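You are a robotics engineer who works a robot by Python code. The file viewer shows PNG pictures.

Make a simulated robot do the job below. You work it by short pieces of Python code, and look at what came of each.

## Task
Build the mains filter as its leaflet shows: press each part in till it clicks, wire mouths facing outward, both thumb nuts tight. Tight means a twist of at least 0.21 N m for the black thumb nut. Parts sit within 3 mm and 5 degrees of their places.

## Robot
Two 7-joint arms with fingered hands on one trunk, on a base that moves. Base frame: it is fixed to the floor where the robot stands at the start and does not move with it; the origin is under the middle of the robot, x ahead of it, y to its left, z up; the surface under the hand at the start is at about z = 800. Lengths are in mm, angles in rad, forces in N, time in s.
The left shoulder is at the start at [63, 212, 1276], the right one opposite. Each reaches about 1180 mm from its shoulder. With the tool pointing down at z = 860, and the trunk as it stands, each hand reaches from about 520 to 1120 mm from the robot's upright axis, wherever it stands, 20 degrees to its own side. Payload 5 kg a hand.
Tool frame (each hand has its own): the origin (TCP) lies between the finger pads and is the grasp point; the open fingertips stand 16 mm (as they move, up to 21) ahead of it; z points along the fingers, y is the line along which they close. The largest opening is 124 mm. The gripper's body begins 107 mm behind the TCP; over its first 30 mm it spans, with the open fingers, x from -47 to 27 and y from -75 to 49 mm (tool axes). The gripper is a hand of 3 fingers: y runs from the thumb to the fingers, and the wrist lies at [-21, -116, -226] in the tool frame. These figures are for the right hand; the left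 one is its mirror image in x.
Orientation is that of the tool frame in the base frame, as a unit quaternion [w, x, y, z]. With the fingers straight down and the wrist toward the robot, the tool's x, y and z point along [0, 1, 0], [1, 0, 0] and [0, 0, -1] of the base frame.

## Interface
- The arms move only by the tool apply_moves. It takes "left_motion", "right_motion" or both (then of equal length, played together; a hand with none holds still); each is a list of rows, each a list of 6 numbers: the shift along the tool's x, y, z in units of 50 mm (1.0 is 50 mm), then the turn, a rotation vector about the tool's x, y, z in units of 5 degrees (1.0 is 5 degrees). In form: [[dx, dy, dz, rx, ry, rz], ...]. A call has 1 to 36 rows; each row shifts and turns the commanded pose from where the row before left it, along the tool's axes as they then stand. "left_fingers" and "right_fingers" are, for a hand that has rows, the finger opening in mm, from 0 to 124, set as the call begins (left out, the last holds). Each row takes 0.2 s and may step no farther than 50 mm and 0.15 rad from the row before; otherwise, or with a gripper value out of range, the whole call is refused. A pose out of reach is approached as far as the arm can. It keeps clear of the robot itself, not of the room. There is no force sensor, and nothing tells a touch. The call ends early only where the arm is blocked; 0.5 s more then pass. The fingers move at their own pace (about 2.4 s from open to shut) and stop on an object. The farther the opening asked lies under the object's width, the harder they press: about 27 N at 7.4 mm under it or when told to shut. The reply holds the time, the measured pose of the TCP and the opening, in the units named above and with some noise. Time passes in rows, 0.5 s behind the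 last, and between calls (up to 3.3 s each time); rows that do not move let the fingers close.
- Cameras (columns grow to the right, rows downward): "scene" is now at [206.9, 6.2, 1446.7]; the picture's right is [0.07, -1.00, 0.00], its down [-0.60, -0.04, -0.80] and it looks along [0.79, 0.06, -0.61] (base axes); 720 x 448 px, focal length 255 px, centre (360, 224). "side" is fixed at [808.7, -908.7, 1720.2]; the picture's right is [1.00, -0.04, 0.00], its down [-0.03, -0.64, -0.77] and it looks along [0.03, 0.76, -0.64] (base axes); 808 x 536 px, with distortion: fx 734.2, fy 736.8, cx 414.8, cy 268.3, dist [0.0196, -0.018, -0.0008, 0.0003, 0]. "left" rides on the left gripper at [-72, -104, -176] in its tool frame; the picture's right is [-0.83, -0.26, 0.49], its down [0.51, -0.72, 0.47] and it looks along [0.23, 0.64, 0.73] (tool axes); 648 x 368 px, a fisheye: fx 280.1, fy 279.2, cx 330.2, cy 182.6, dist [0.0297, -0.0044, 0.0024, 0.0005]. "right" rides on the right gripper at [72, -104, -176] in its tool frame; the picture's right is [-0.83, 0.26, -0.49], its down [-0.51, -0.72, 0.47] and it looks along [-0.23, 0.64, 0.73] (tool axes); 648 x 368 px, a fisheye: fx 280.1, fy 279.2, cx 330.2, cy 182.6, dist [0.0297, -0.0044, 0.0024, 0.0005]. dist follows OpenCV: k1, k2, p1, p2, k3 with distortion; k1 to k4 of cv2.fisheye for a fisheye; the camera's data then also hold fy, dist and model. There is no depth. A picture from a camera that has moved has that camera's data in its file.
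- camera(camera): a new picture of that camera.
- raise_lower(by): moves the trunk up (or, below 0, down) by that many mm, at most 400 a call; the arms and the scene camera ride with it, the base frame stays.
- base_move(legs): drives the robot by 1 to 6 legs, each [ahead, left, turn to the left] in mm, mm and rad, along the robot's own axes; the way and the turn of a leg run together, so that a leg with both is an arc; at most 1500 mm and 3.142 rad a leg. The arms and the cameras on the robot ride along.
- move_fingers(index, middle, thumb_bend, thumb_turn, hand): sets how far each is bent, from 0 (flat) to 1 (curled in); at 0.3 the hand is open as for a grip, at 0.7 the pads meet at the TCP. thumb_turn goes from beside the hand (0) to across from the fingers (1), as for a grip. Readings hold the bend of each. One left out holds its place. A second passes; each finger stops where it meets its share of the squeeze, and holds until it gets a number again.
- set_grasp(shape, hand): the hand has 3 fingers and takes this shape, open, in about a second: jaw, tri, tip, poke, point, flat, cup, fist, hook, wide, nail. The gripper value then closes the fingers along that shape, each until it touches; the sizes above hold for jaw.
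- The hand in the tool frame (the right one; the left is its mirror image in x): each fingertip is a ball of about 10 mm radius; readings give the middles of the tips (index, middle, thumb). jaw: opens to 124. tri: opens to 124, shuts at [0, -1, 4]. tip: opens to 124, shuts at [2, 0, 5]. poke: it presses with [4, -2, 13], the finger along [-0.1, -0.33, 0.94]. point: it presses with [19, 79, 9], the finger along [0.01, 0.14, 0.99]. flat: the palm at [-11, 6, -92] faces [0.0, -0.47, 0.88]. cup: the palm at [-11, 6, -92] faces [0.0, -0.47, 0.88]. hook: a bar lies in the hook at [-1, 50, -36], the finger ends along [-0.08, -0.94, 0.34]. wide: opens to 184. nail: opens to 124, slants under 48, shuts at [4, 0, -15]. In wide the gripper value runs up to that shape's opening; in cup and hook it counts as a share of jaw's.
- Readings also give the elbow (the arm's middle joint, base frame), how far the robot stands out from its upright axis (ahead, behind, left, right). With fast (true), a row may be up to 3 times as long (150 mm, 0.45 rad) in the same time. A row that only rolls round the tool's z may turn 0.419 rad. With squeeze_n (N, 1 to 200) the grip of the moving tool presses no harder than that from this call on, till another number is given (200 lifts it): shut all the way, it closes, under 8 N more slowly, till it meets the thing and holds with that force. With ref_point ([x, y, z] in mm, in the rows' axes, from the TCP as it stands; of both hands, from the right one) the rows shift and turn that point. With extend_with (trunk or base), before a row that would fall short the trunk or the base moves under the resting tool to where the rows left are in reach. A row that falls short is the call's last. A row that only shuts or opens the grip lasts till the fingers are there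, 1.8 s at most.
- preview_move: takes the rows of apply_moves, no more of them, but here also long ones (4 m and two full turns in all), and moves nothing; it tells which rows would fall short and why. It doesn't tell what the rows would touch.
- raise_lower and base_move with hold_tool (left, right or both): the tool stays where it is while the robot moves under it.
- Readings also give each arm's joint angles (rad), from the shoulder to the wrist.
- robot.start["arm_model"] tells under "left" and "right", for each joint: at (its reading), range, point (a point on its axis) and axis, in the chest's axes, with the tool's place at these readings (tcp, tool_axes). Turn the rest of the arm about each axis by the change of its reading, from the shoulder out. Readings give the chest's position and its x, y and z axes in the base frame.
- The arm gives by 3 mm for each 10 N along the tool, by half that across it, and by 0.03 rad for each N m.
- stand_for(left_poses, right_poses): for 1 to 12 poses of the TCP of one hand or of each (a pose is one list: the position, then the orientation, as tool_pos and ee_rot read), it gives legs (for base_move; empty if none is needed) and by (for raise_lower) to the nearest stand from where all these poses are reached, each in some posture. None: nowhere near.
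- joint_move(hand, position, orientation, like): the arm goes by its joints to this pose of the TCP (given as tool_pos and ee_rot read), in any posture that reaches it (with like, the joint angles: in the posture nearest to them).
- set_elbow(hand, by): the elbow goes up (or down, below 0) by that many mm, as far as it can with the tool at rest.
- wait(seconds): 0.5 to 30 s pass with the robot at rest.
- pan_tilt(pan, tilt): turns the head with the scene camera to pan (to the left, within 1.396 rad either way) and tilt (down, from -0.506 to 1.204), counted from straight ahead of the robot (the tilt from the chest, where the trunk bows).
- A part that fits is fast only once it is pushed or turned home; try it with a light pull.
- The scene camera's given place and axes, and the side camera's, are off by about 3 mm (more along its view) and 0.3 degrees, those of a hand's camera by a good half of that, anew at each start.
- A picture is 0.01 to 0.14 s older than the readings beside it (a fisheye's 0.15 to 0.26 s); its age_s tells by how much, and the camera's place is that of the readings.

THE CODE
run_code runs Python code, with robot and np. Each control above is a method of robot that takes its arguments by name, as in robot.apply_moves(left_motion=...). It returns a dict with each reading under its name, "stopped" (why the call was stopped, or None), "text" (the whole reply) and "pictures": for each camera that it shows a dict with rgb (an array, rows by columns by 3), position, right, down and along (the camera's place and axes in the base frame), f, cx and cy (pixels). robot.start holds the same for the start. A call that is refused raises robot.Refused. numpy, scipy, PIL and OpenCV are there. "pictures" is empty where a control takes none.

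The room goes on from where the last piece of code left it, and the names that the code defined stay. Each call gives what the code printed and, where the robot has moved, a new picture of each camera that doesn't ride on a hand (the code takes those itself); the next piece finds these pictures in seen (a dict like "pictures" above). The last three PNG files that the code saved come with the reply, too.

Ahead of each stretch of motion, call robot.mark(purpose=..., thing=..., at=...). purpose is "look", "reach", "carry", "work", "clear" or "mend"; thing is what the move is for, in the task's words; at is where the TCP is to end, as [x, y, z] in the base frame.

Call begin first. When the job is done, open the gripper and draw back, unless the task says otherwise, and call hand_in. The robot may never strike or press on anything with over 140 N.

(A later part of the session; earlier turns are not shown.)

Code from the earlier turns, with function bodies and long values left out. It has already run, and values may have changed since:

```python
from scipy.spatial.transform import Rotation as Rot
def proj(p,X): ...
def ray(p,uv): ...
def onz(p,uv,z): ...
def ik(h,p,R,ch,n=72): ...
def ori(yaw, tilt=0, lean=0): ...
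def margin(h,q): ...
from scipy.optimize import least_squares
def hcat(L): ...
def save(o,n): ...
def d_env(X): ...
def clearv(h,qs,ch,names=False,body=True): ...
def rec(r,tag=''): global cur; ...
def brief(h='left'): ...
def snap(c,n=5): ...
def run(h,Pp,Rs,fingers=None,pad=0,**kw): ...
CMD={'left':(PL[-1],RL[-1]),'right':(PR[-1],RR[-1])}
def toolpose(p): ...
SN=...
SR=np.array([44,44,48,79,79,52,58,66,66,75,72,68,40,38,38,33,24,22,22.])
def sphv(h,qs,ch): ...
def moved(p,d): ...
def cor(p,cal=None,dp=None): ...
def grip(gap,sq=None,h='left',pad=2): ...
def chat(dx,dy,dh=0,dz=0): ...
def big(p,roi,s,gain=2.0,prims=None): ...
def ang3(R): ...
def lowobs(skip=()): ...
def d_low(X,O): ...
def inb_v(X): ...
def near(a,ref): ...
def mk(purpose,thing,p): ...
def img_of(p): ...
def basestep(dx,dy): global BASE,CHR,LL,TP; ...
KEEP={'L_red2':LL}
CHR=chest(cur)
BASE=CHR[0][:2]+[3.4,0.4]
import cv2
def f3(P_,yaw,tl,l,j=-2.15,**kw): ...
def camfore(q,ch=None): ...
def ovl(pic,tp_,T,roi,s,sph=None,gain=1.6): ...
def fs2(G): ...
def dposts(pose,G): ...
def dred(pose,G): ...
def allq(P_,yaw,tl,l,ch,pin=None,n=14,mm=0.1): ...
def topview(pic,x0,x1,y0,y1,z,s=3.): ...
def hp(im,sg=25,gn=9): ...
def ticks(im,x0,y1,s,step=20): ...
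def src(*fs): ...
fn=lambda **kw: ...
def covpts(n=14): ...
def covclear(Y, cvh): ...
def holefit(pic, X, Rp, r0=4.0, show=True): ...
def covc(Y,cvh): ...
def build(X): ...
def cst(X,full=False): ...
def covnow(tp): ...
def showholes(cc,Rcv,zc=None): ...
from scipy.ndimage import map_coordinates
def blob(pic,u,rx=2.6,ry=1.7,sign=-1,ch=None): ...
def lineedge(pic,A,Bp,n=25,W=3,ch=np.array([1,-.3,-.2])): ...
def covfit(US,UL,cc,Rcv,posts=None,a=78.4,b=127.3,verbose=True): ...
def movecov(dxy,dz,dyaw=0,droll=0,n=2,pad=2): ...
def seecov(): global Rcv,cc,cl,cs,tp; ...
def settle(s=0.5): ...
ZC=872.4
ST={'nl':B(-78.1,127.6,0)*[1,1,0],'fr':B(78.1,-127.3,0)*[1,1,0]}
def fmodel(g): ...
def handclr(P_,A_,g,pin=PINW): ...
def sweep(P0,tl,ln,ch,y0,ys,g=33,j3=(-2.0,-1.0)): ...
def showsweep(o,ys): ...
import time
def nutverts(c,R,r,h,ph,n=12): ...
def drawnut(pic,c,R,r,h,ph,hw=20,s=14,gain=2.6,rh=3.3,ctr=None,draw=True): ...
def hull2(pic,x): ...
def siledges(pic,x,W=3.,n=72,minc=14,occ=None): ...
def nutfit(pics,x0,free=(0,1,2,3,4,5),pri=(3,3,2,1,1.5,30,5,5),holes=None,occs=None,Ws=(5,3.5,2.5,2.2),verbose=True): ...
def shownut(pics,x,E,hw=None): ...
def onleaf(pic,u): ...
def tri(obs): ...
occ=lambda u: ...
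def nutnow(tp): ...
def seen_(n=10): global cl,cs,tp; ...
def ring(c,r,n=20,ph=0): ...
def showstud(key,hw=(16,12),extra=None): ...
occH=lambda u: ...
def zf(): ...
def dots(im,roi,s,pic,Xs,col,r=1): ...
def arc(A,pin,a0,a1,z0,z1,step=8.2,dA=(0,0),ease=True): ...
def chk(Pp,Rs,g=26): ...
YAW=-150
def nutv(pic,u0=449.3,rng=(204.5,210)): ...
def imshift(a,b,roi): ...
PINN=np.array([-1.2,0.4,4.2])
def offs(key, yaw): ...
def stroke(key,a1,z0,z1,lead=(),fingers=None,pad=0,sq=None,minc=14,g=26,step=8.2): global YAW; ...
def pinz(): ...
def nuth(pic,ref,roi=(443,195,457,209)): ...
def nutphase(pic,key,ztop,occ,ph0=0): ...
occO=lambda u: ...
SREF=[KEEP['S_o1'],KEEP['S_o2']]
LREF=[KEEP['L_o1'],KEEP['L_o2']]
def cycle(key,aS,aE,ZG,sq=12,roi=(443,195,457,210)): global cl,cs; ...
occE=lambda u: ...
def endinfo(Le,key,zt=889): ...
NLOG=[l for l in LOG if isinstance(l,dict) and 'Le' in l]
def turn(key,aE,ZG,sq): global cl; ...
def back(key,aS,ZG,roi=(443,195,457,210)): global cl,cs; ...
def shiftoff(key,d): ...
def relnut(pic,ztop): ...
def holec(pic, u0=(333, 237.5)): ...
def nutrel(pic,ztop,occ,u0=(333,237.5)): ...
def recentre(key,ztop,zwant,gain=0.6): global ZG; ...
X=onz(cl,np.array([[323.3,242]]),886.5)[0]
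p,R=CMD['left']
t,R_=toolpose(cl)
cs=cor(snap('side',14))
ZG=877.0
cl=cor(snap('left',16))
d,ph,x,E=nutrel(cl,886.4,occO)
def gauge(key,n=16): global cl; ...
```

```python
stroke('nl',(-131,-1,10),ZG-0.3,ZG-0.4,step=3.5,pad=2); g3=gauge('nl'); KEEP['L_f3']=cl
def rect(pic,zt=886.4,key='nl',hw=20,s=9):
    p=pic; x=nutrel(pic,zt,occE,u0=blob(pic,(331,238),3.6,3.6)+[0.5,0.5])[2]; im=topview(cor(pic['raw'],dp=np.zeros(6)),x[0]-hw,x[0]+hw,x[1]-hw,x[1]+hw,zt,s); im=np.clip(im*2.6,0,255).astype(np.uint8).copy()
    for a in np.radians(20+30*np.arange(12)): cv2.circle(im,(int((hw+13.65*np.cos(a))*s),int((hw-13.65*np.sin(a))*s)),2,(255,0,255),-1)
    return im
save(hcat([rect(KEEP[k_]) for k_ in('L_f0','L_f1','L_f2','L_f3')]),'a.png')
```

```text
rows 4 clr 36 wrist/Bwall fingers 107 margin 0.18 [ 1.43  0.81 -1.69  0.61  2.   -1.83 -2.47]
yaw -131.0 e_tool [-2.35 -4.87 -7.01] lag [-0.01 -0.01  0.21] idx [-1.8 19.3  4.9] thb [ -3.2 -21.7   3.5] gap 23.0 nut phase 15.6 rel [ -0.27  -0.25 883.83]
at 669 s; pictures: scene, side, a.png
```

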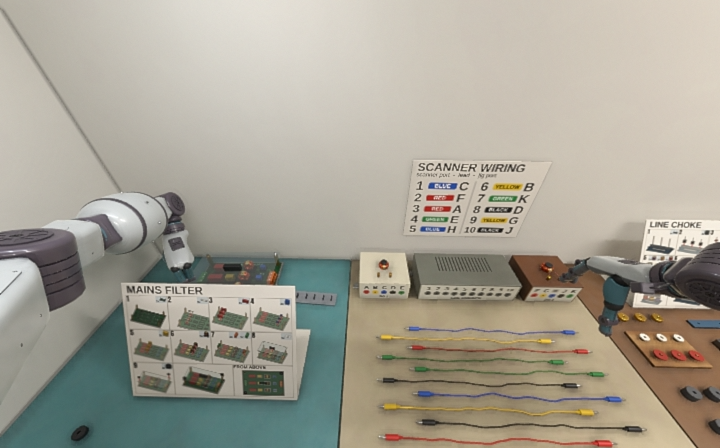

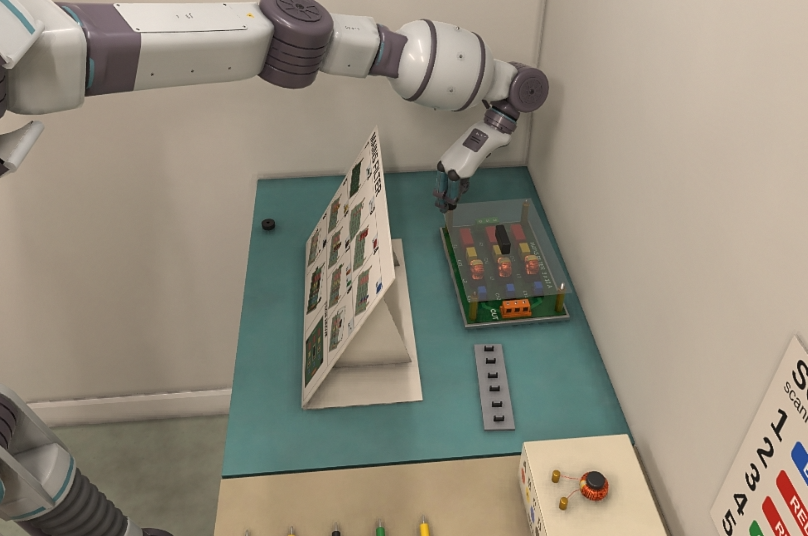

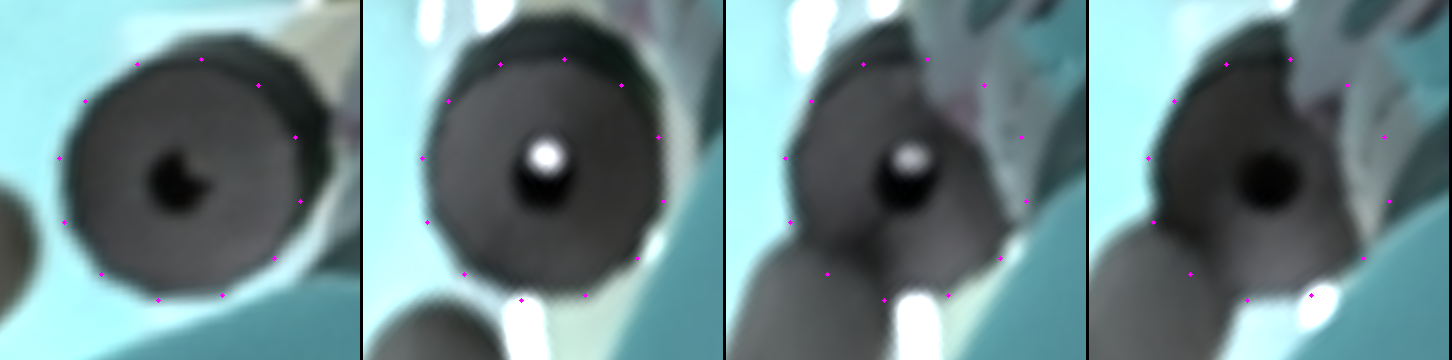

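```python
def depthof(p,U):
    D=ray(p,U); D/=np.linalg.norm(D,axis=1)[:,None]; t=np.full(len(U),20.)
    for i in range(120):
        X=p['position']+D*t[:,None]; Y=inb_v(X); db=np.maximum(np.maximum(np.abs(Y[:,0])-100,np.abs(Y[:,1])-148),X[:,2]-820); d=np.minimum(np.minimum(d_env(X).min(1),X[:,2]),np.maximum(db,0)); t=np.minimum(t+np.maximum(d,0)*0.9,3000)
    return t,D
HANDM=np.full((368,648),255,np.uint8); cv2.fillPoly(HANDM,[np.array([(0,150),(70,150),(130,120),(235,90),(285,110),(345,200),(368,240),(368,300),(300,310),(200,260),(130,350),(130,368),(0,368)],np.int32)],0)
yy,xx=np.mgrid[:368,:648]; HANDM[np.hypot(xx-330,yy-183)>310]=0
def relpose(a,b,show=False):
    a=cor(a['raw'],dp=np.zeros(6)); b=cor(b['raw'],dp=np.zeros(6)); g=lambda p:np.clip(img_of(p).astype(np.float32)@np.float32([.3,.59,.11]),0,255)
    def nrm(x): x=np.log(x+12); x=x-cv2.GaussianBlur(x,(0,0),6); return np.clip(128+x*200,0,255).astype(np.uint8)
    A,Bm=nrm(g(a)),nrm(g(b)); U=cv2.goodFeaturesToTrack(A,500,0.01,6,mask=HANDM).reshape(-1,2); t,D=depthof(a,U.astype(float)); X=a['position']+D*t[:,None]
    V0=proj(b,X).astype(np.float32); V,st,er=cv2.calcOpticalFlowPyrLK(A,Bm,U,V0.copy(),winSize=(13,13),maxLevel=1,flags=cv2.OPTFLOW_USE_INITIAL_FLOW,criteria=(3,50,0.001)); ok=(st.ravel()==1)&(er.ravel()<14)&(HANDM[np.clip(V[:,1].astype(int),0,367),np.clip(V[:,0].astype(int),0,647)]>0)
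    s=least_squares(lambda d:(proj(moved(b,d),X[ok])-V[ok]).ravel(),np.zeros(6),loss='cauchy',f_scale=0.15,x_scale=[1,1,1,.1,.1,.1])
    ta,Ra=toolpose(a); tb,Rb=toolpose(b); Q=Rot.from_rotvec(np.radians(s.x[3:])).as_matrix(); tb=b['position']+s.x[:3]+Q@(tb-b['position']); Rb=Q@Rb
    return tb-ta,Rot.from_matrix(Rb@Ra.T).as_rotvec(degrees=True),ok.sum(),np.median(np.abs(s.fun)),Ra.T@(tb-ta)
print('release at -160',relpose(KEEP['L_f0'],NLOG[-1]['Le']))
print('earlier stroke ends vs free',[relpose(KEEP['L_f0'],l['Le'])[:2] for l in NLOG[-5:-1]])
print('f1->f2 (cmd -6)',relpose(KEEP['L_f1'],KEEP['L_f2'])); print('f2->f3 (cmd -9)',relpose(KEEP['L_f2'],KEEP['L_f3']))
```

```text
release at -160 (array([-3.42,  6.1 , -0.47]), array([0.13, 0.26, 1.01]), np.int64(159), np.float64(0.24176461783198988), array([-6.71,  1.14,  1.7 ]))
earlier stroke ends vs free [(array([ 1.84, -2.23,  4.68]), array([-0.56, -0.09,  1.63])), (array([ 2.76, -2.3 ,  5.73]), array([-0.57, -0.2 ,  0.03])), (array([ 1.87, -1.91,  5.91]), array([-0.45,  0.08, -0.11])), (array([-0.28, -0.48,  0.13]), array([-0.29,  0.01,  0.75]))]
f1->f2 (cmd -6) (array([ 0.86, -0.89, -0.18]), array([ 0.11, -0.01, -5.83]), np.int64(278), np.float64(0.2604628970923528), array([ 1.18,  0.41, -0.02]))
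f2->f3 (cmd -9) (array([ 0.07, -0.53,  0.11]), array([-0.39, -0.05, -8.82]), np.int64(217), np.float64(0.3568331625959189), array([ 0.31,  0.41, -0.16]))
at 669 s; pictures: none, as the robot has not moved
```

```python
stroke('nl',(-143,-1,10),ZG-0.4,ZG-0.5,step=4.5,pad=4); g4=gauge('nl'); KEEP['L_f4']=cl
print('f3->f4 (cmd -12)',relpose(KEEP['L_f3'],KEEP['L_f4'])); print('f1->f4 (cmd -27)',relpose(KEEP['L_f1'],KEEP['L_f4']))
save(hcat([rect(KEEP[k_]) for k_ in('L_f1','L_f2','L_f3','L_f4')]),'a.png')
save(hcat([big(KEEP[k_],(300,200,365,275),6,gain=2.6) for k_ in('L_f1','L_f2','L_f3','L_f4')]),'b.png')
```

```text
rows 4 clr 32 wrist/Bwall fingers 105 margin 0.16 [ 1.44  0.81 -1.72  0.67  1.91 -1.84 -2.61]
yaw -143.0 e_tool [-7.49 -3.46 -6.4 ] lag [0.05 0.21 0.28] idx [-3.6 19.4  5.1] thb [ -2.9 -21.2   3.5] gap 22.6 nut phase 27.5 rel [ -2.51   3.03 884.06]
f3->f4 (cmd -12) (array([-1.58,  2.46, -0.27]), array([  0.18,   0.21, -11.98]), np.int64(142), np.float64(0.6541637191562302), array([-2.72, -0.84,  0.73]))
f1->f4 (cmd -27) (array([-2.89,  1.49, -1.77]), array([ -0.07,   0.15, -26.62]), np.int64(48), np.float64(1.4051164545502601), array([-2.9 , -0.1 ,  2.31]))
at 670 s; pictures: scene, side, a.png, b.png
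```

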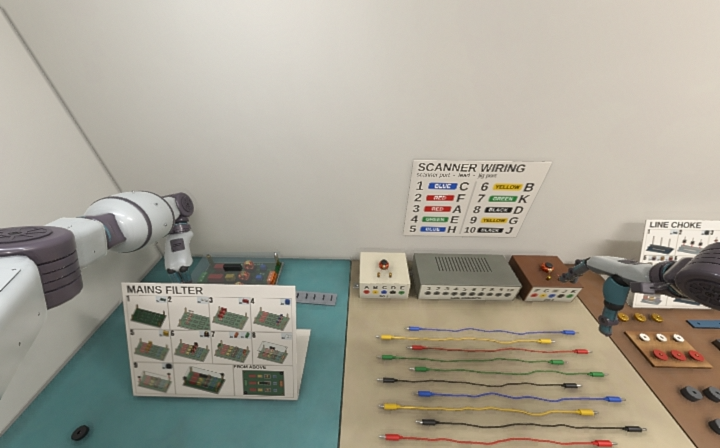

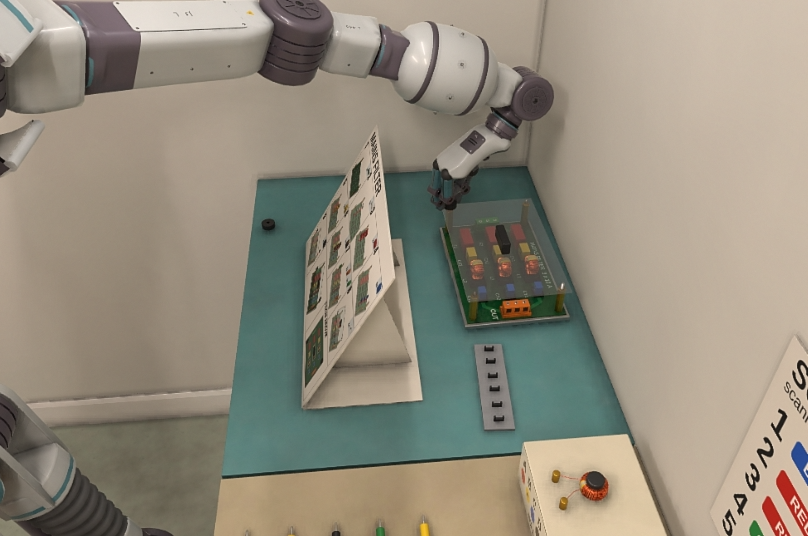

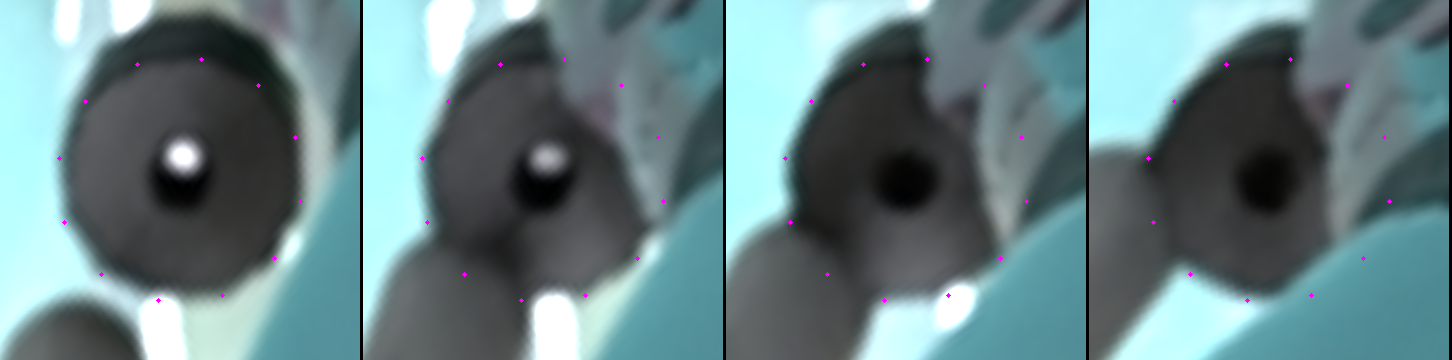

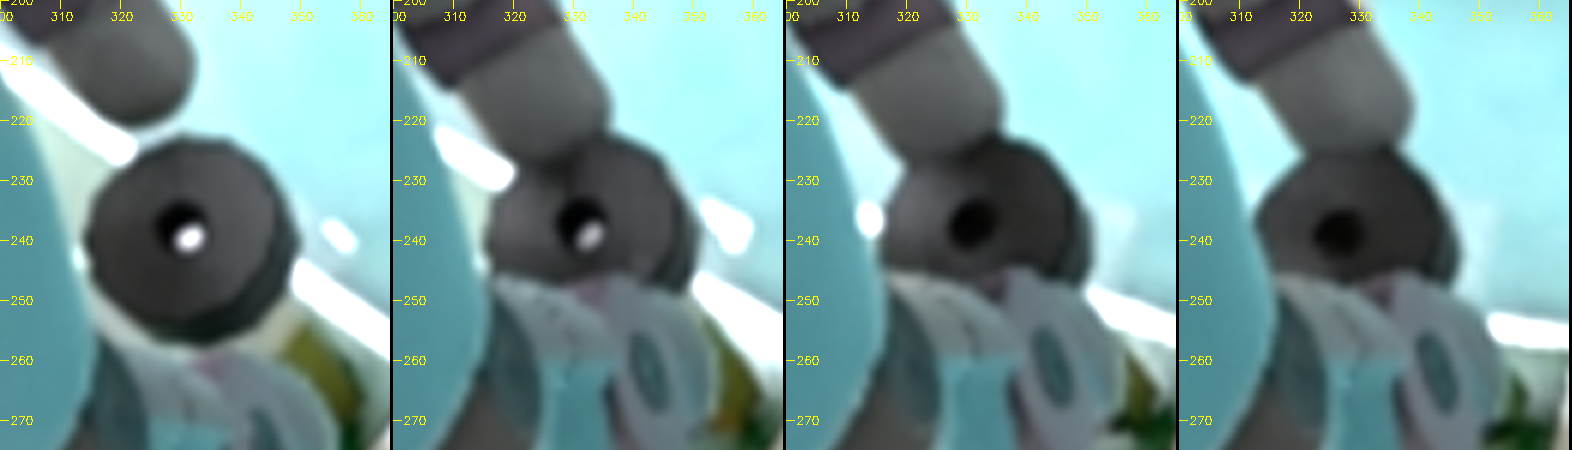

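```python
p,R=CMD['left']
r=run('left',[p],[R],fingers=38,pad=3); print(cur['left_fingertips']); cl=cor(snap('left',16)); KEEP['L_f5']=cl
print('spring-back',relpose(KEEP['L_f5'],KEEP['L_f4'])); d,ph,x,E=nutrel(cl,886.4,occO); print(d,ph)
def rect2(pic,zt=886.4,hw=19,s=11,ph=20):
    x=nutrel(pic,zt,occO)[2]; im=topview(cor(pic['raw'],dp=np.zeros(6)),x[0]-hw,x[0]+hw,x[1]-hw,x[1]+hw,zt,s); im=np.clip(im*2.4,0,255).astype(np.uint8).copy()
    for a in np.radians(ph+30*np.arange(12)): cv2.circle(im,(int((hw+13.9*np.cos(a))*s),int((hw-13.9*np.sin(a))*s)),2,(255,0,255),-1)
    return im
save(hcat([rect2(p_) for p_ in(LREF[-1],KEEP['L_f0'],KEEP['L_f1'],KEEP['L_f5'])]),'a.png')
```

```text
[[-1.8, 29.4, 5.0], [12.6, -3.7, -56.7], [0.3, -29.7, 3.6]]
spring-back (array([-1.78,  2.51, -0.72]), array([0.12, 0.11, 0.38]), np.int64(218), np.float64(0.14405709593266636), array([-2.9 , -0.09,  1.25]))
[ -0.69   0.45 884.48] 18.252424542200202
at 672 s; pictures: scene, side, a.png
```

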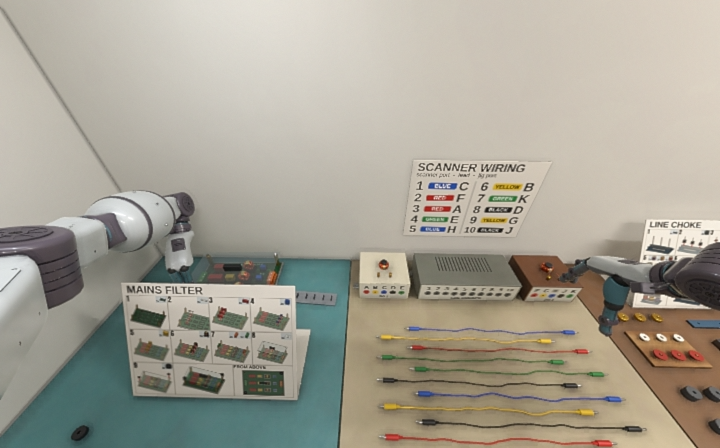

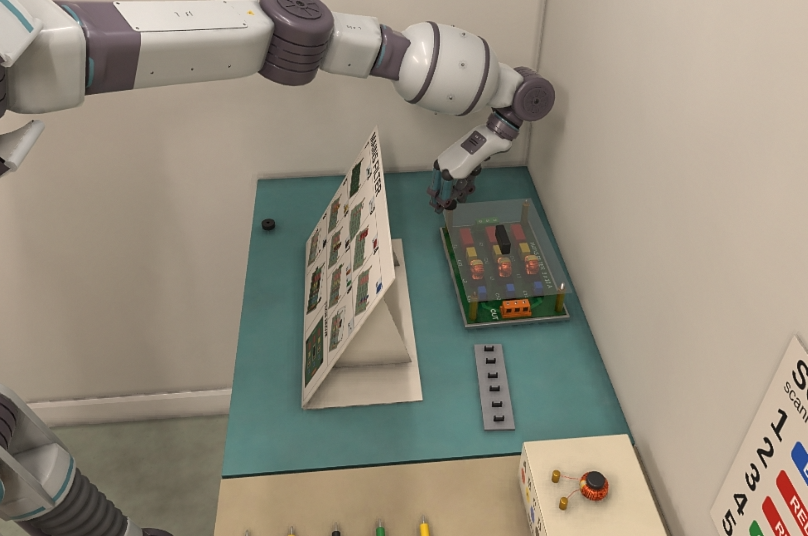

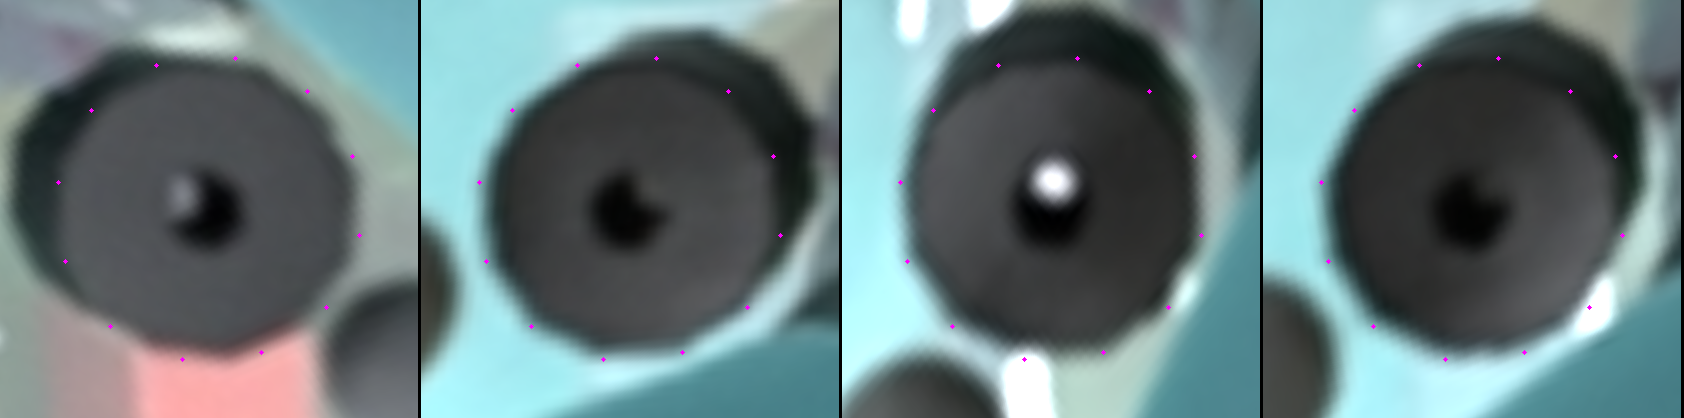

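```python
shiftoff('nl',(0.4,-0.3)); ZG=876.3
stroke('nl',(-103.5,-1,10),ZG,ZG,pad=3,g=38); cl=cor(snap('left',16)); KEEP['L_g0']=cl; print('open',nutrel(cl,886.4,occO)[:2])
stroke('nl',(-119.5,-1,10),ZG-0.3,ZG-0.5,lead=(ZG,ZG-0.1,ZG-0.2,ZG-0.3),fingers=0,sq=27,step=5,pad=3); gauge('nl'); KEEP['L_g1']=cl; print('cmd -16',relpose(KEEP['L_g0'],KEEP['L_g1']))
stroke('nl',(-128.5,-1,10),ZG-0.5,ZG-0.6,step=4.5,pad=3); gauge('nl'); KEEP['L_g2']=cl; print('cmd -9',relpose(KEEP['L_g1'],KEEP['L_g2']))
save(hcat([big(KEEP[k_],(300,200,365,275),7,gain=2.6) for k_ in('L_g0','L_g1','L_g2')]),'b.png')
```

```text
rows 6 clr 32 wrist/Bwall fingers 102 margin 0.16 [ 1.37  0.89 -1.57  0.61  2.15 -1.7  -2.1 ]
open (array([ -0.1 ,  -0.12, 884.39]), np.float64(20.897313965522393))
rows 9 clr 45 wrist/Bwall fingers 112 margin 0.21 [ 1.38  0.83 -1.6   0.58  2.04 -1.8  -2.32]
yaw -119.5 e_tool [-1.2  -2.42 -7.12] lag [-0.04 -0.04 -0.13] idx [-1.8 20.2  5.4] thb [ -4.3 -21.2   2.8] gap 22.4 nut phase 18.6 rel [  0.52  -0.92 882.98]
cmd -16 (array([ 0.3 , -1.21, -0.83]), array([ -0.06,  -0.16, -15.77]), np.int64(138), np.float64(0.4969230468674155), array([0.71, 1.09, 0.74]))
rows 4 clr 37 wrist/Bwall fingers 108 margin 0.18 [ 1.41  0.81 -1.66  0.59  2.   -1.83 -2.44]
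yaw -128.5 e_tool [-2.55 -3.05 -8.08] lag [ 0.03 -0.2   0.41] idx [-1.8 20.2  5.4] thb [ -4.3 -21.2   2.8] gap 22.0 nut phase 16.2 rel [  0.52  -0.26 884.04]
cmd -9 (array([-0.07, -0.1 ,  0.49]), array([ 0.12, -0.16, -8.47]), np.int64(239), np.float64(0.30059766607693916), array([-0.1 ,  0.13, -0.47]))
at 679 s; pictures: scene, side, b.png
```

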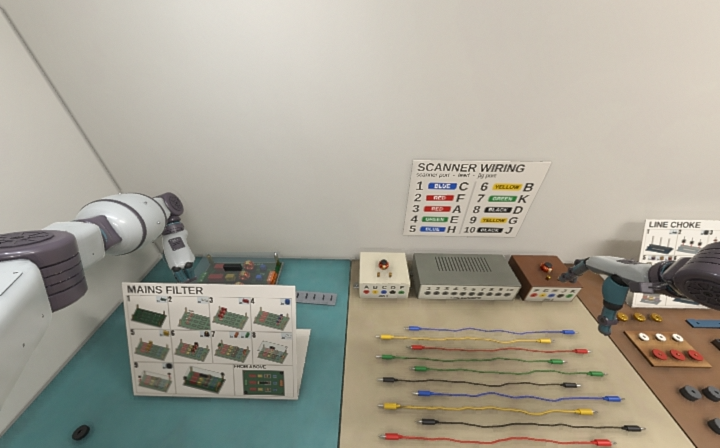

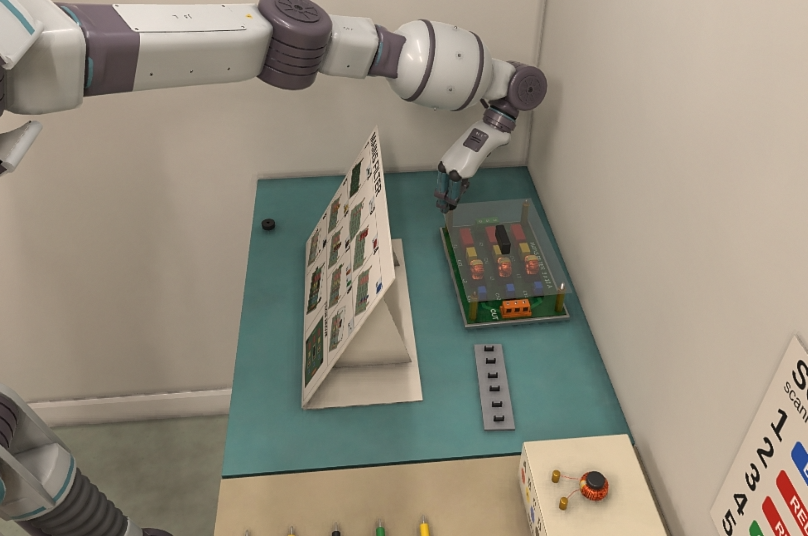

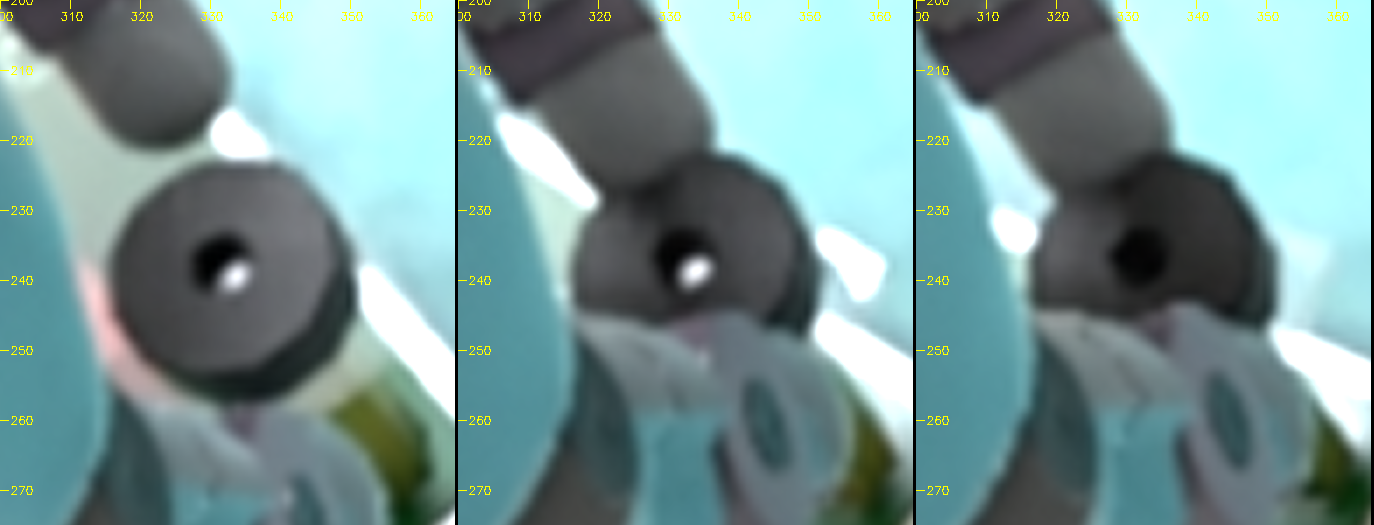

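```python
p,R=CMD['left']; mk('clear','thumb nut',p)
r=run('left',[p],[R],fingers=38,pad=2); cl=cor(snap('left',16)); KEEP['L_g3']=cl
o=relpose(KEEP['L_g3'],KEEP['L_g2']); print('spring-back',o,'twist %.2f N m'%(np.radians(o[1][2])/0.03)); print(nutrel(cl,886.4,occO)[:2])
cs=cor(snap('side',14)); print('board',imshift(SREF[0],cs,(440,222,580,335))); brief()
t,R_=toolpose(cl); print('real-cmd',t-CMD['left'][0])
save(hcat([rect2(p_) for p_ in(KEEP['L_g0'],KEEP['L_g3'])]),'a.png')
```

```text
spring-back (array([ 0.87, -0.91, -0.08]), array([-0.07, -0.  ,  0.46]), np.int64(318), np.float64(0.0773376016423839), array([ 1.24,  0.16, -0.13])) twist 0.27 N m
(array([ -0.42,   0.31, 883.54]), np.float64(16.606049825269636))
board [-0.02 -0.02]
t 681.3 stop None | left [933.9, 274.9, 886.7] gap 38.5 q [ 1.41  0.81 -1.65  0.58  1.99 -1.84 -2.45] E [661.6, 194.0, 1253.5] clr 35 wrist/Bwall chest [308.2, -340.3, 1372.5]
real-cmd [1.69 5.82 7.85]
at 681 s; pictures: scene, side, a.png
```

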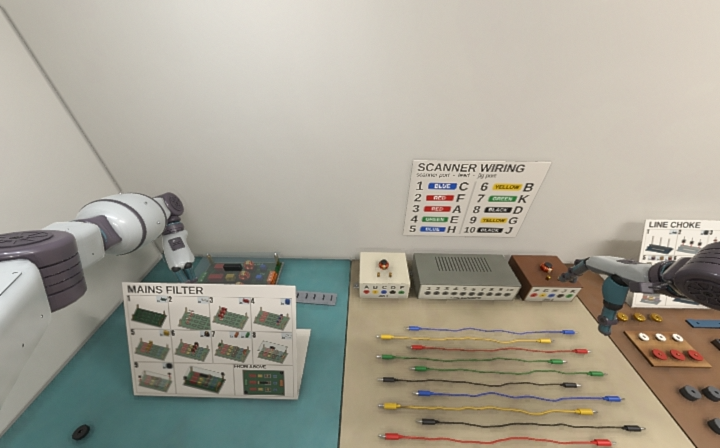

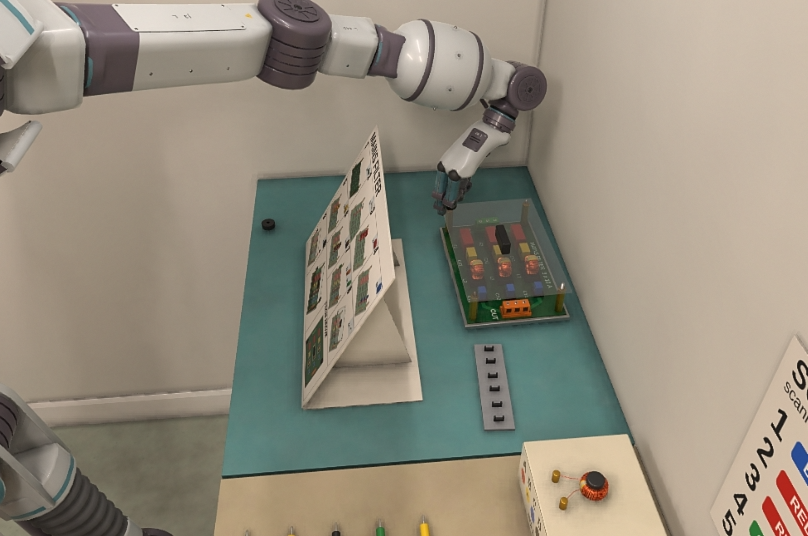

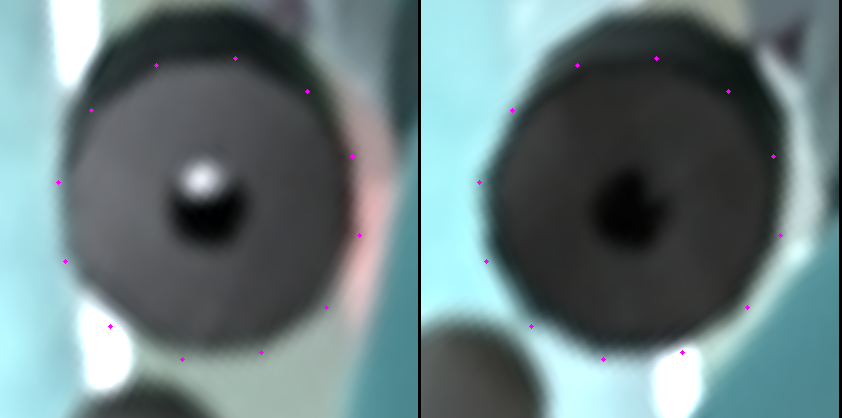

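```python
mk('work','thumb nut',ST['nl']+[0,0,888]); ZG=876.5
stroke('nl',(-105,-1,10),ZG,ZG,pad=0,g=38)
stroke('nl',(-140,-1,10),ZG-0.3,ZG-0.6,lead=(ZG,ZG-0.1,ZG-0.2,ZG-0.3),fingers=0,sq=27,step=6,pad=3); gauge('nl'); KEEP['L_h1']=cl
save(hcat([big(KEEP[k_],(300,200,365,275),7,gain=2.6) for k_ in('L_g2','L_h1')]),'b.png')
print('vs free at -143',relpose(KEEP['L_f5'],KEEP['L_h1']),'\nvs free at -128.5',relpose(KEEP['L_g3'],KEEP['L_h1']))
```

```text
rows 4 clr 40 wrist/Bwall fingers 106 margin 0.19 [ 1.36  0.88 -1.56  0.61  2.14 -1.72 -2.12]
rows 11 clr 32 wrist/Bwall fingers 105 margin 0.16 [ 1.43  0.8  -1.71  0.63  1.93 -1.84 -2.59]
yaw -140.0 e_tool [-6.62 -3.22 -6.44] lag [ 0.15 -0.01 -0.08] idx [-1.6 20.2  4. ] thb [ -3.  -20.2   3.1] gap 23.3 nut phase 11.2 rel [ -2.99   3.28 883.36]
vs free at -143 (array([-2.29,  3.18, -1.27]), array([ 0.12, -0.14,  2.99]), np.int64(200), np.float64(0.25799137724452237), array([-3.64, -0.1 ,  1.93])) 
vs free at -128.5 (array([-1.91,  2.65,  0.22]), array([  0.02,   0.16, -11.62]), np.int64(158), np.float64(0.5962473288756769), array([-3.14, -0.88,  0.31]))
at 686 s; pictures: scene, side, b.png
```

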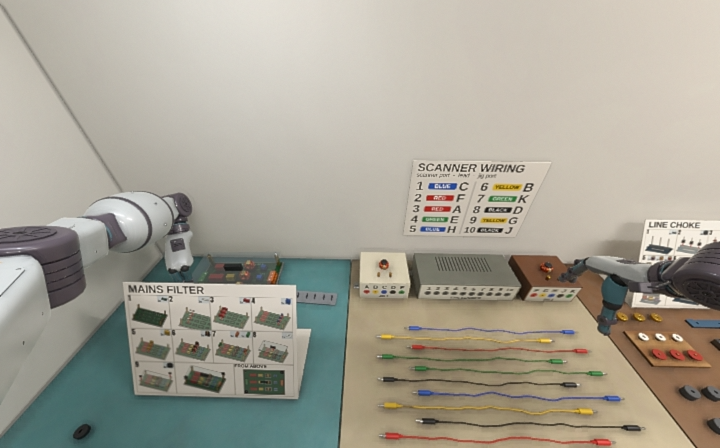

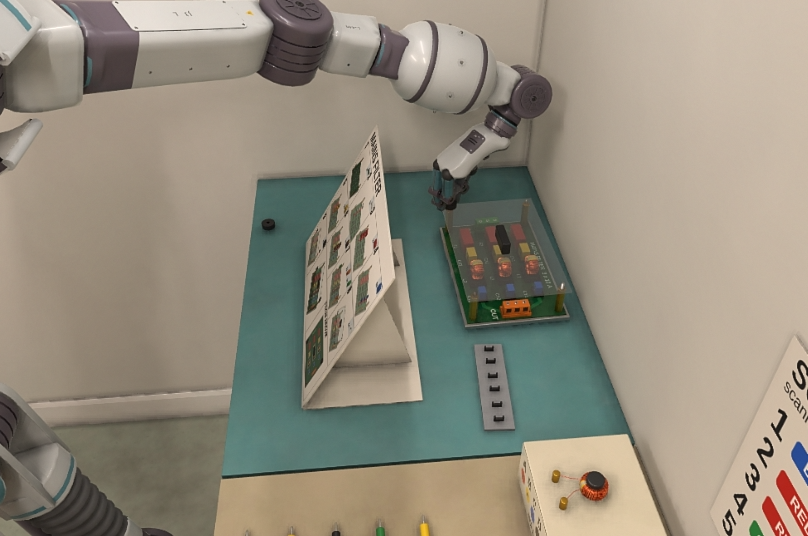

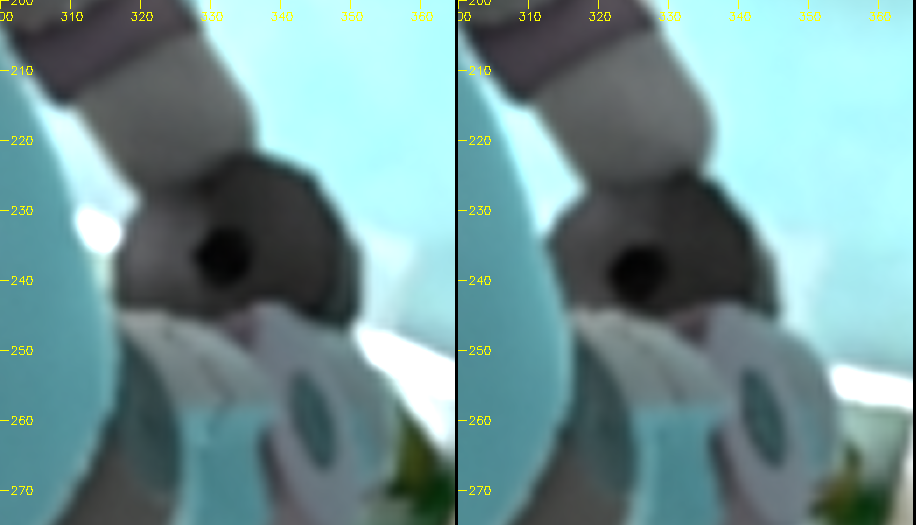

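```python
p,R=CMD['left']; mk('clear','thumb nut',p)
r=run('left',[p],[R],fingers=38,pad=2); cl=cor(snap('left',24)); KEEP['L_h2']=cl
o=relpose(KEEP['L_h2'],KEEP['L_h1']); print('spring-back',o,'twist %.2f N m'%(np.radians(o[1][2])/0.03)); print(nutrel(cl,886.4,occO)[:2])
def phase2(pic,zt=886.4,show=False):
    # 12-fold harmonic of the top face's outline, where it is a silhouette or a clear crease
    x=nutrel(pic,zt,occO)[2]; p=cor(pic['raw'],dp=np.zeros(6)); g=np.log(img_of(p).astype(float)@[.2,.5,.3]+8); A=np.radians(np.arange(0,360,2.)); rr=np.arange(11,16,.1); out=[]
    cam=np.arctan2(*(p['position'][:2]-x[:2])[::-1])
    for a in A:
        X=np.c_[x[0]+rr*np.cos(a),x[1]+rr*np.sin(a),np.full(len(rr),zt)]; U=proj(p,X); pr=map_coordinates(g,[U[:,1],U[:,0]],order=3,prefilter=False); d=np.gradient(pr)
        near_=np.cos(a-cam)>0.15; d=-d if near_ else d; d=np.maximum(d-0.5*d.max(),0); 
        if d.sum()>0 and abs(np.cos(a-cam)-0.15)>0.22 and not occO(U[-1]): out.append((a,(d*rr).sum()/d.sum(),near_))
    o=np.array(out); a,r_,nr=o.T; M=np.c_[np.cos(12*a),np.sin(12*a),1-nr,nr,(1-nr)*np.cos(a),(1-nr)*np.sin(a),nr*np.cos(a),nr*np.sin(a),np.cos(2*a),np.sin(2*a)]
    s=least_squares(lambda c:M@c-r_,np.linalg.lstsq(M,r_,rcond=None)[0],loss='soft_l1',f_scale=0.1); c=s.x
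    return round(np.degrees(np.arctan2(c[1],c[0]))/12%30,1),round(np.hypot(c[0],c[1]),2),round(np.std(s.fun),2)
for k_ in('L_f0','L_f1','L_f5','L_g0','L_g3','L_h2'): print(k_,phase2(KEEP[k_]))
print([phase2(p_,889.5-0.33*i)[0] for i,p_ in enumerate(LREF)])
save(hcat([rect2(KEEP[k_],ph=15) for k_ in('L_f5','L_g3','L_h2')]),'a.png')
```

```text
spring-back (array([-1.71,  2.82, -0.56]), array([0.04, 0.12, 0.17]), np.int64(257), np.float64(0.13368668905231118), array([-3.12, -0.49,  1.11])) twist 0.10 N m
(array([ -0.98,   0.93, 884.69]), np.float64(10.839910326604745))
L_f0 (np.float64(18.3), np.float64(0.09), np.float64(0.07))
L_f1 (np.float64(17.9), np.float64(0.11), np.float64(0.07))
L_f5 (np.float64(18.1), np.float64(0.08), np.float64(0.07))
L_g0 (np.float64(19.9), np.float64(0.11), np.float64(0.06))
L_g3 (np.float64(17.2), np.float64(0.11), np.float64(0.08))
L_h2 (np.float64(13.8), np.float64(0.13), np.float64(0.09))
[np.float64(15.3), np.float64(14.0), np.float64(18.5), np.float64(15.5), np.float64(17.1), np.float64(21.7), np.float64(18.0), np.float64(19.3), np.float64(17.5), np.float64(16.8), np.float64(20.0), np.float64(17.3), np.float64(11.2)]
at 688 s; pictures: scene, side, a.png
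```

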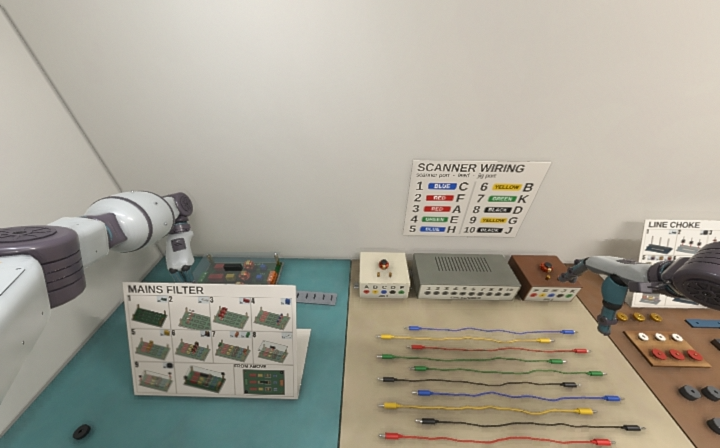

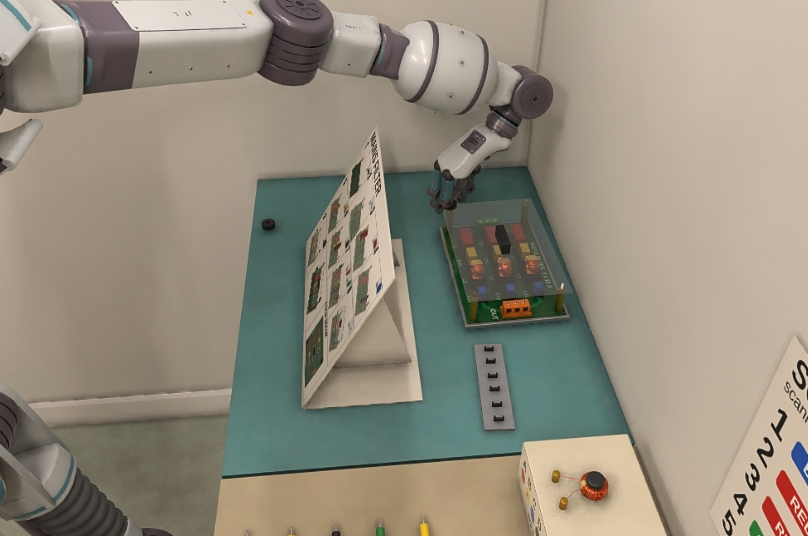

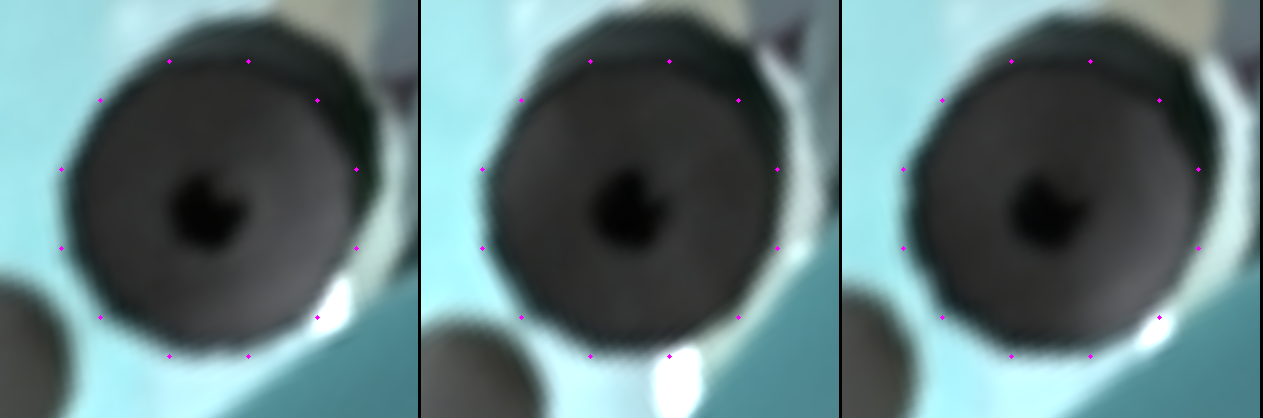

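```python
print(robot.start['arm_model']['left']['range']); print({k:v for k,v in cur.items() if k not in('text',) and 'right' not in k and 'cmd' not in k})
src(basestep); print(BASE,CHR[0])
def fullclr(qs,ch):
    X=sphv('left',qs,ch); O=lowobs(('nut1','nut2')); dl=(d_low(X.reshape(-1,3),O).reshape(len(qs),-1)-SR); dl[:,[17,18]]+=10; return dl.min(1),[SN[i] for i in dl.argmin(1)]
ys=list(range(-145,-24,5)); print(' '*22+' '.join('%4d'%y for y in ys))
for (dx,dy) in((0,0),(40,0),(40,60),(0,80)):
    ch=chat(dx,dy)
    for tl,ln in((-1,-32),(-1,-40)):
        o=sweep(ST['fr']+[0,0,ZC+12],tl,ln,ch,-85,ys,j3=(-1.8,-1.2),g=34); print('%3d %3d tl %2d ln %3d :'%(dx,dy,tl,ln),o and showsweep(o,ys))
        if o and ln==-40: print('      ',o[-130][5],o[-45][5],fullclr(np.array([o[y][5] for y in(-130,-110,-90,-70,-45)]),ch))
```

```text
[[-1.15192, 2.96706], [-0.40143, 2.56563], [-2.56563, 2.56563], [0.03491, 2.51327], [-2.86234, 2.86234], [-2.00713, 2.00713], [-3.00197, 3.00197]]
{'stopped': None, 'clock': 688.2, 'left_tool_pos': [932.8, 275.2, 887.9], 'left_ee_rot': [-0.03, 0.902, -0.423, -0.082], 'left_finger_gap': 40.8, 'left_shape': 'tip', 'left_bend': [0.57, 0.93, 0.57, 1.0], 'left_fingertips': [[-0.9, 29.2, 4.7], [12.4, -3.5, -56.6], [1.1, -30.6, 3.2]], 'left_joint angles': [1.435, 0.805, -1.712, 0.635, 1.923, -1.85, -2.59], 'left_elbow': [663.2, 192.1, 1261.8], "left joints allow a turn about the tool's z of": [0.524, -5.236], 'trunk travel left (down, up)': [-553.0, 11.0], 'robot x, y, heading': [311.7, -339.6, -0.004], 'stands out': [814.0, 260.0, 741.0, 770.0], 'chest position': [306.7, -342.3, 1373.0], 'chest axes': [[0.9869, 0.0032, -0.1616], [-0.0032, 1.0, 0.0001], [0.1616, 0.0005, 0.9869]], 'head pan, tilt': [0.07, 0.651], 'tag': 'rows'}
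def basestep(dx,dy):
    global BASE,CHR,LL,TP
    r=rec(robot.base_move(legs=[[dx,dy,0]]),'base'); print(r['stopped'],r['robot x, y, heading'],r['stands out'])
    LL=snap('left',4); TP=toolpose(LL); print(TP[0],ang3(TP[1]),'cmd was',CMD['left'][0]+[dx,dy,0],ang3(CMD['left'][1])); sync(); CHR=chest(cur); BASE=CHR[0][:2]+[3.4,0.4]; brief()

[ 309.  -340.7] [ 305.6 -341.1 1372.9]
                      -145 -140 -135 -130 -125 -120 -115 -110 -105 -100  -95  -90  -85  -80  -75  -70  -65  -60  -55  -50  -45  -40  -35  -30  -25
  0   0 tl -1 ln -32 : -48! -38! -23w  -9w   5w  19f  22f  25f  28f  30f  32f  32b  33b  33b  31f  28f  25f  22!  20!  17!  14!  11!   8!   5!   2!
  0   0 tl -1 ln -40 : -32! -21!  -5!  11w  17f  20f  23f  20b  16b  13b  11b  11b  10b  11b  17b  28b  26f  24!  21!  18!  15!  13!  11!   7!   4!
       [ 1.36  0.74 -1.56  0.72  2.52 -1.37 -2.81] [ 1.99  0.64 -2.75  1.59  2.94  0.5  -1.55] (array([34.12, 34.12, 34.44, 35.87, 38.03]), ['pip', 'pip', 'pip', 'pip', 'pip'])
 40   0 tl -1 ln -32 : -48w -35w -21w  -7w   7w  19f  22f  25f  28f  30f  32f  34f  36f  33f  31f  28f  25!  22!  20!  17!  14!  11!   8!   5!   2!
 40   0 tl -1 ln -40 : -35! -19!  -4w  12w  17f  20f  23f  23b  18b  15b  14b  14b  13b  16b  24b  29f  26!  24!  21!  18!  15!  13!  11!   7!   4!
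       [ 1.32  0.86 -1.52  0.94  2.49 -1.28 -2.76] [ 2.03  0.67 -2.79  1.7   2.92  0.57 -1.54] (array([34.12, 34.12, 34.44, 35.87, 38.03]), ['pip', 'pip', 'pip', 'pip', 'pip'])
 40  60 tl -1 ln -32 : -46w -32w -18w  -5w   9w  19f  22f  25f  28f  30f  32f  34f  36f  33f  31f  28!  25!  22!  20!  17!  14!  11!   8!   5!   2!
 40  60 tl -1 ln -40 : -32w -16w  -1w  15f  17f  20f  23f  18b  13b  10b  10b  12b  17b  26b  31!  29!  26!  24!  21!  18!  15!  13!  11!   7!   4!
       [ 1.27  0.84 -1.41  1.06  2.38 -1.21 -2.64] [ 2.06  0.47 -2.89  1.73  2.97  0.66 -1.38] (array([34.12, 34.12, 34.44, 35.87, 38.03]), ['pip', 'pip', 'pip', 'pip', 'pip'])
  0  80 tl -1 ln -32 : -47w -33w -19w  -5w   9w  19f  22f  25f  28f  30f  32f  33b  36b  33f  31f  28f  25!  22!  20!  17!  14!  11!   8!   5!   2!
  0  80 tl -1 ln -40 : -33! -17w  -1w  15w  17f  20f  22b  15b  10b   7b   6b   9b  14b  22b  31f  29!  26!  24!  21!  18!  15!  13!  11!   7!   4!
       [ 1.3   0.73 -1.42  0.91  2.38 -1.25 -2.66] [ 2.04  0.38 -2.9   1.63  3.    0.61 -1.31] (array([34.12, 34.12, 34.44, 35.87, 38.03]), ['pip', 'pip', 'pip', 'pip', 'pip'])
at 688 s; pictures: none, as the robot has not moved
```

```python
P0=ST['fr']+[0,0,ZC+12]
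def bestat(yaw,ch,leans=(-18,-22,-26,-30,-34,-38,-42),tl=-1,j3=(-2.1,-1.0)):
    b=None
    for ln in leans:
        R=ori(yaw,tl,ln); p=P0-R@PINN; hc=handclr(p[None],np.array([[yaw,tl,ln]],float),34)[0][0]; qs=ik('left',p,R,ch,72)
        if not len(qs): continue
        qs=qs[(margin('left',qs)>0.15)&(qs[:,5]<-0.15)&(qs[:,3]>0.3)&(qs[:,2]>j3[0])&(qs[:,2]<j3[1])&(qs[:,0]>0)]
        if not len(qs): continue
        c=np.minimum(clearv('left',qs,ch),hc); i=c.argmax()
        if b is None or c[i]>b[0]+0.5: b=(c[i],ln,qs[i])
    return b
t0=time.time(); print(' '*9,*['%14d'%y for y in(-130,-120,-100,-80,-60,-50,-40)])
for dx in(0,50):
    for dy in(-160,-80,0,80):
        ch=chat(dx,dy); print('%4d %4d'%(dx,dy),*[('%14s'%'-' if b is None else '%3.0f l%3d %5.2f'%(b[0],b[1],b[2][2])) for b in [bestat(y,ch) for y in(-130,-120,-100,-80,-60,-50,-40)]])
print(time.time()-t0)
```

```text
-130           -120           -100            -80            -60            -50            -40
   0 -160              -              -  29 l-26 -1.27  34 l-26 -1.70  23 l-34 -2.00  17 l-30 -2.01  14 l-38 -2.01
   0  -80              -  20 l-42 -1.46  29 l-26 -1.34  34 l-26 -1.70  23 l-34 -2.01  18 l-34 -2.02  14 l-38 -2.02
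   0    0  14 l-42 -1.04  20 l-42 -1.44  29 l-26 -1.33  34 l-26 -1.71  23 l-34 -2.01  19 l-38 -2.02  14 l-38 -2.02
   0   80  14 l-42 -1.13  20 l-42 -1.45  29 l-26 -1.34  34 l-26 -1.59  24 l-38 -2.01  19 l-38 -2.01  14 l-38 -1.88
  50 -160              -  19 l-38 -1.01  29 l-26 -1.30  34 l-26 -1.69  23 l-34 -2.04  18 l-34 -1.86  14 l-38 -2.05
  50  -80  14 l-42 -1.10  20 l-42 -1.41  29 l-26 -1.27  34 l-26 -1.70  23 l-30 -1.69  19 l-38 -2.06  14 l-38 -2.06
  50    0  14 l-42 -1.06  20 l-42 -1.40  29 l-26 -1.28  34 l-26 -1.55  24 l-38 -2.05  19 l-38 -2.06  14 l-38 -1.90
  50   80  14 l-42 -1.18  20 l-42 -1.28  29 l-26 -1.30  34 l-26 -1.58  24 l-38 -2.05  19 l-38 -1.91  14 l-38 -1.91
3.498427391052246
at 688 s; pictures: none, as the robot has not moved
```

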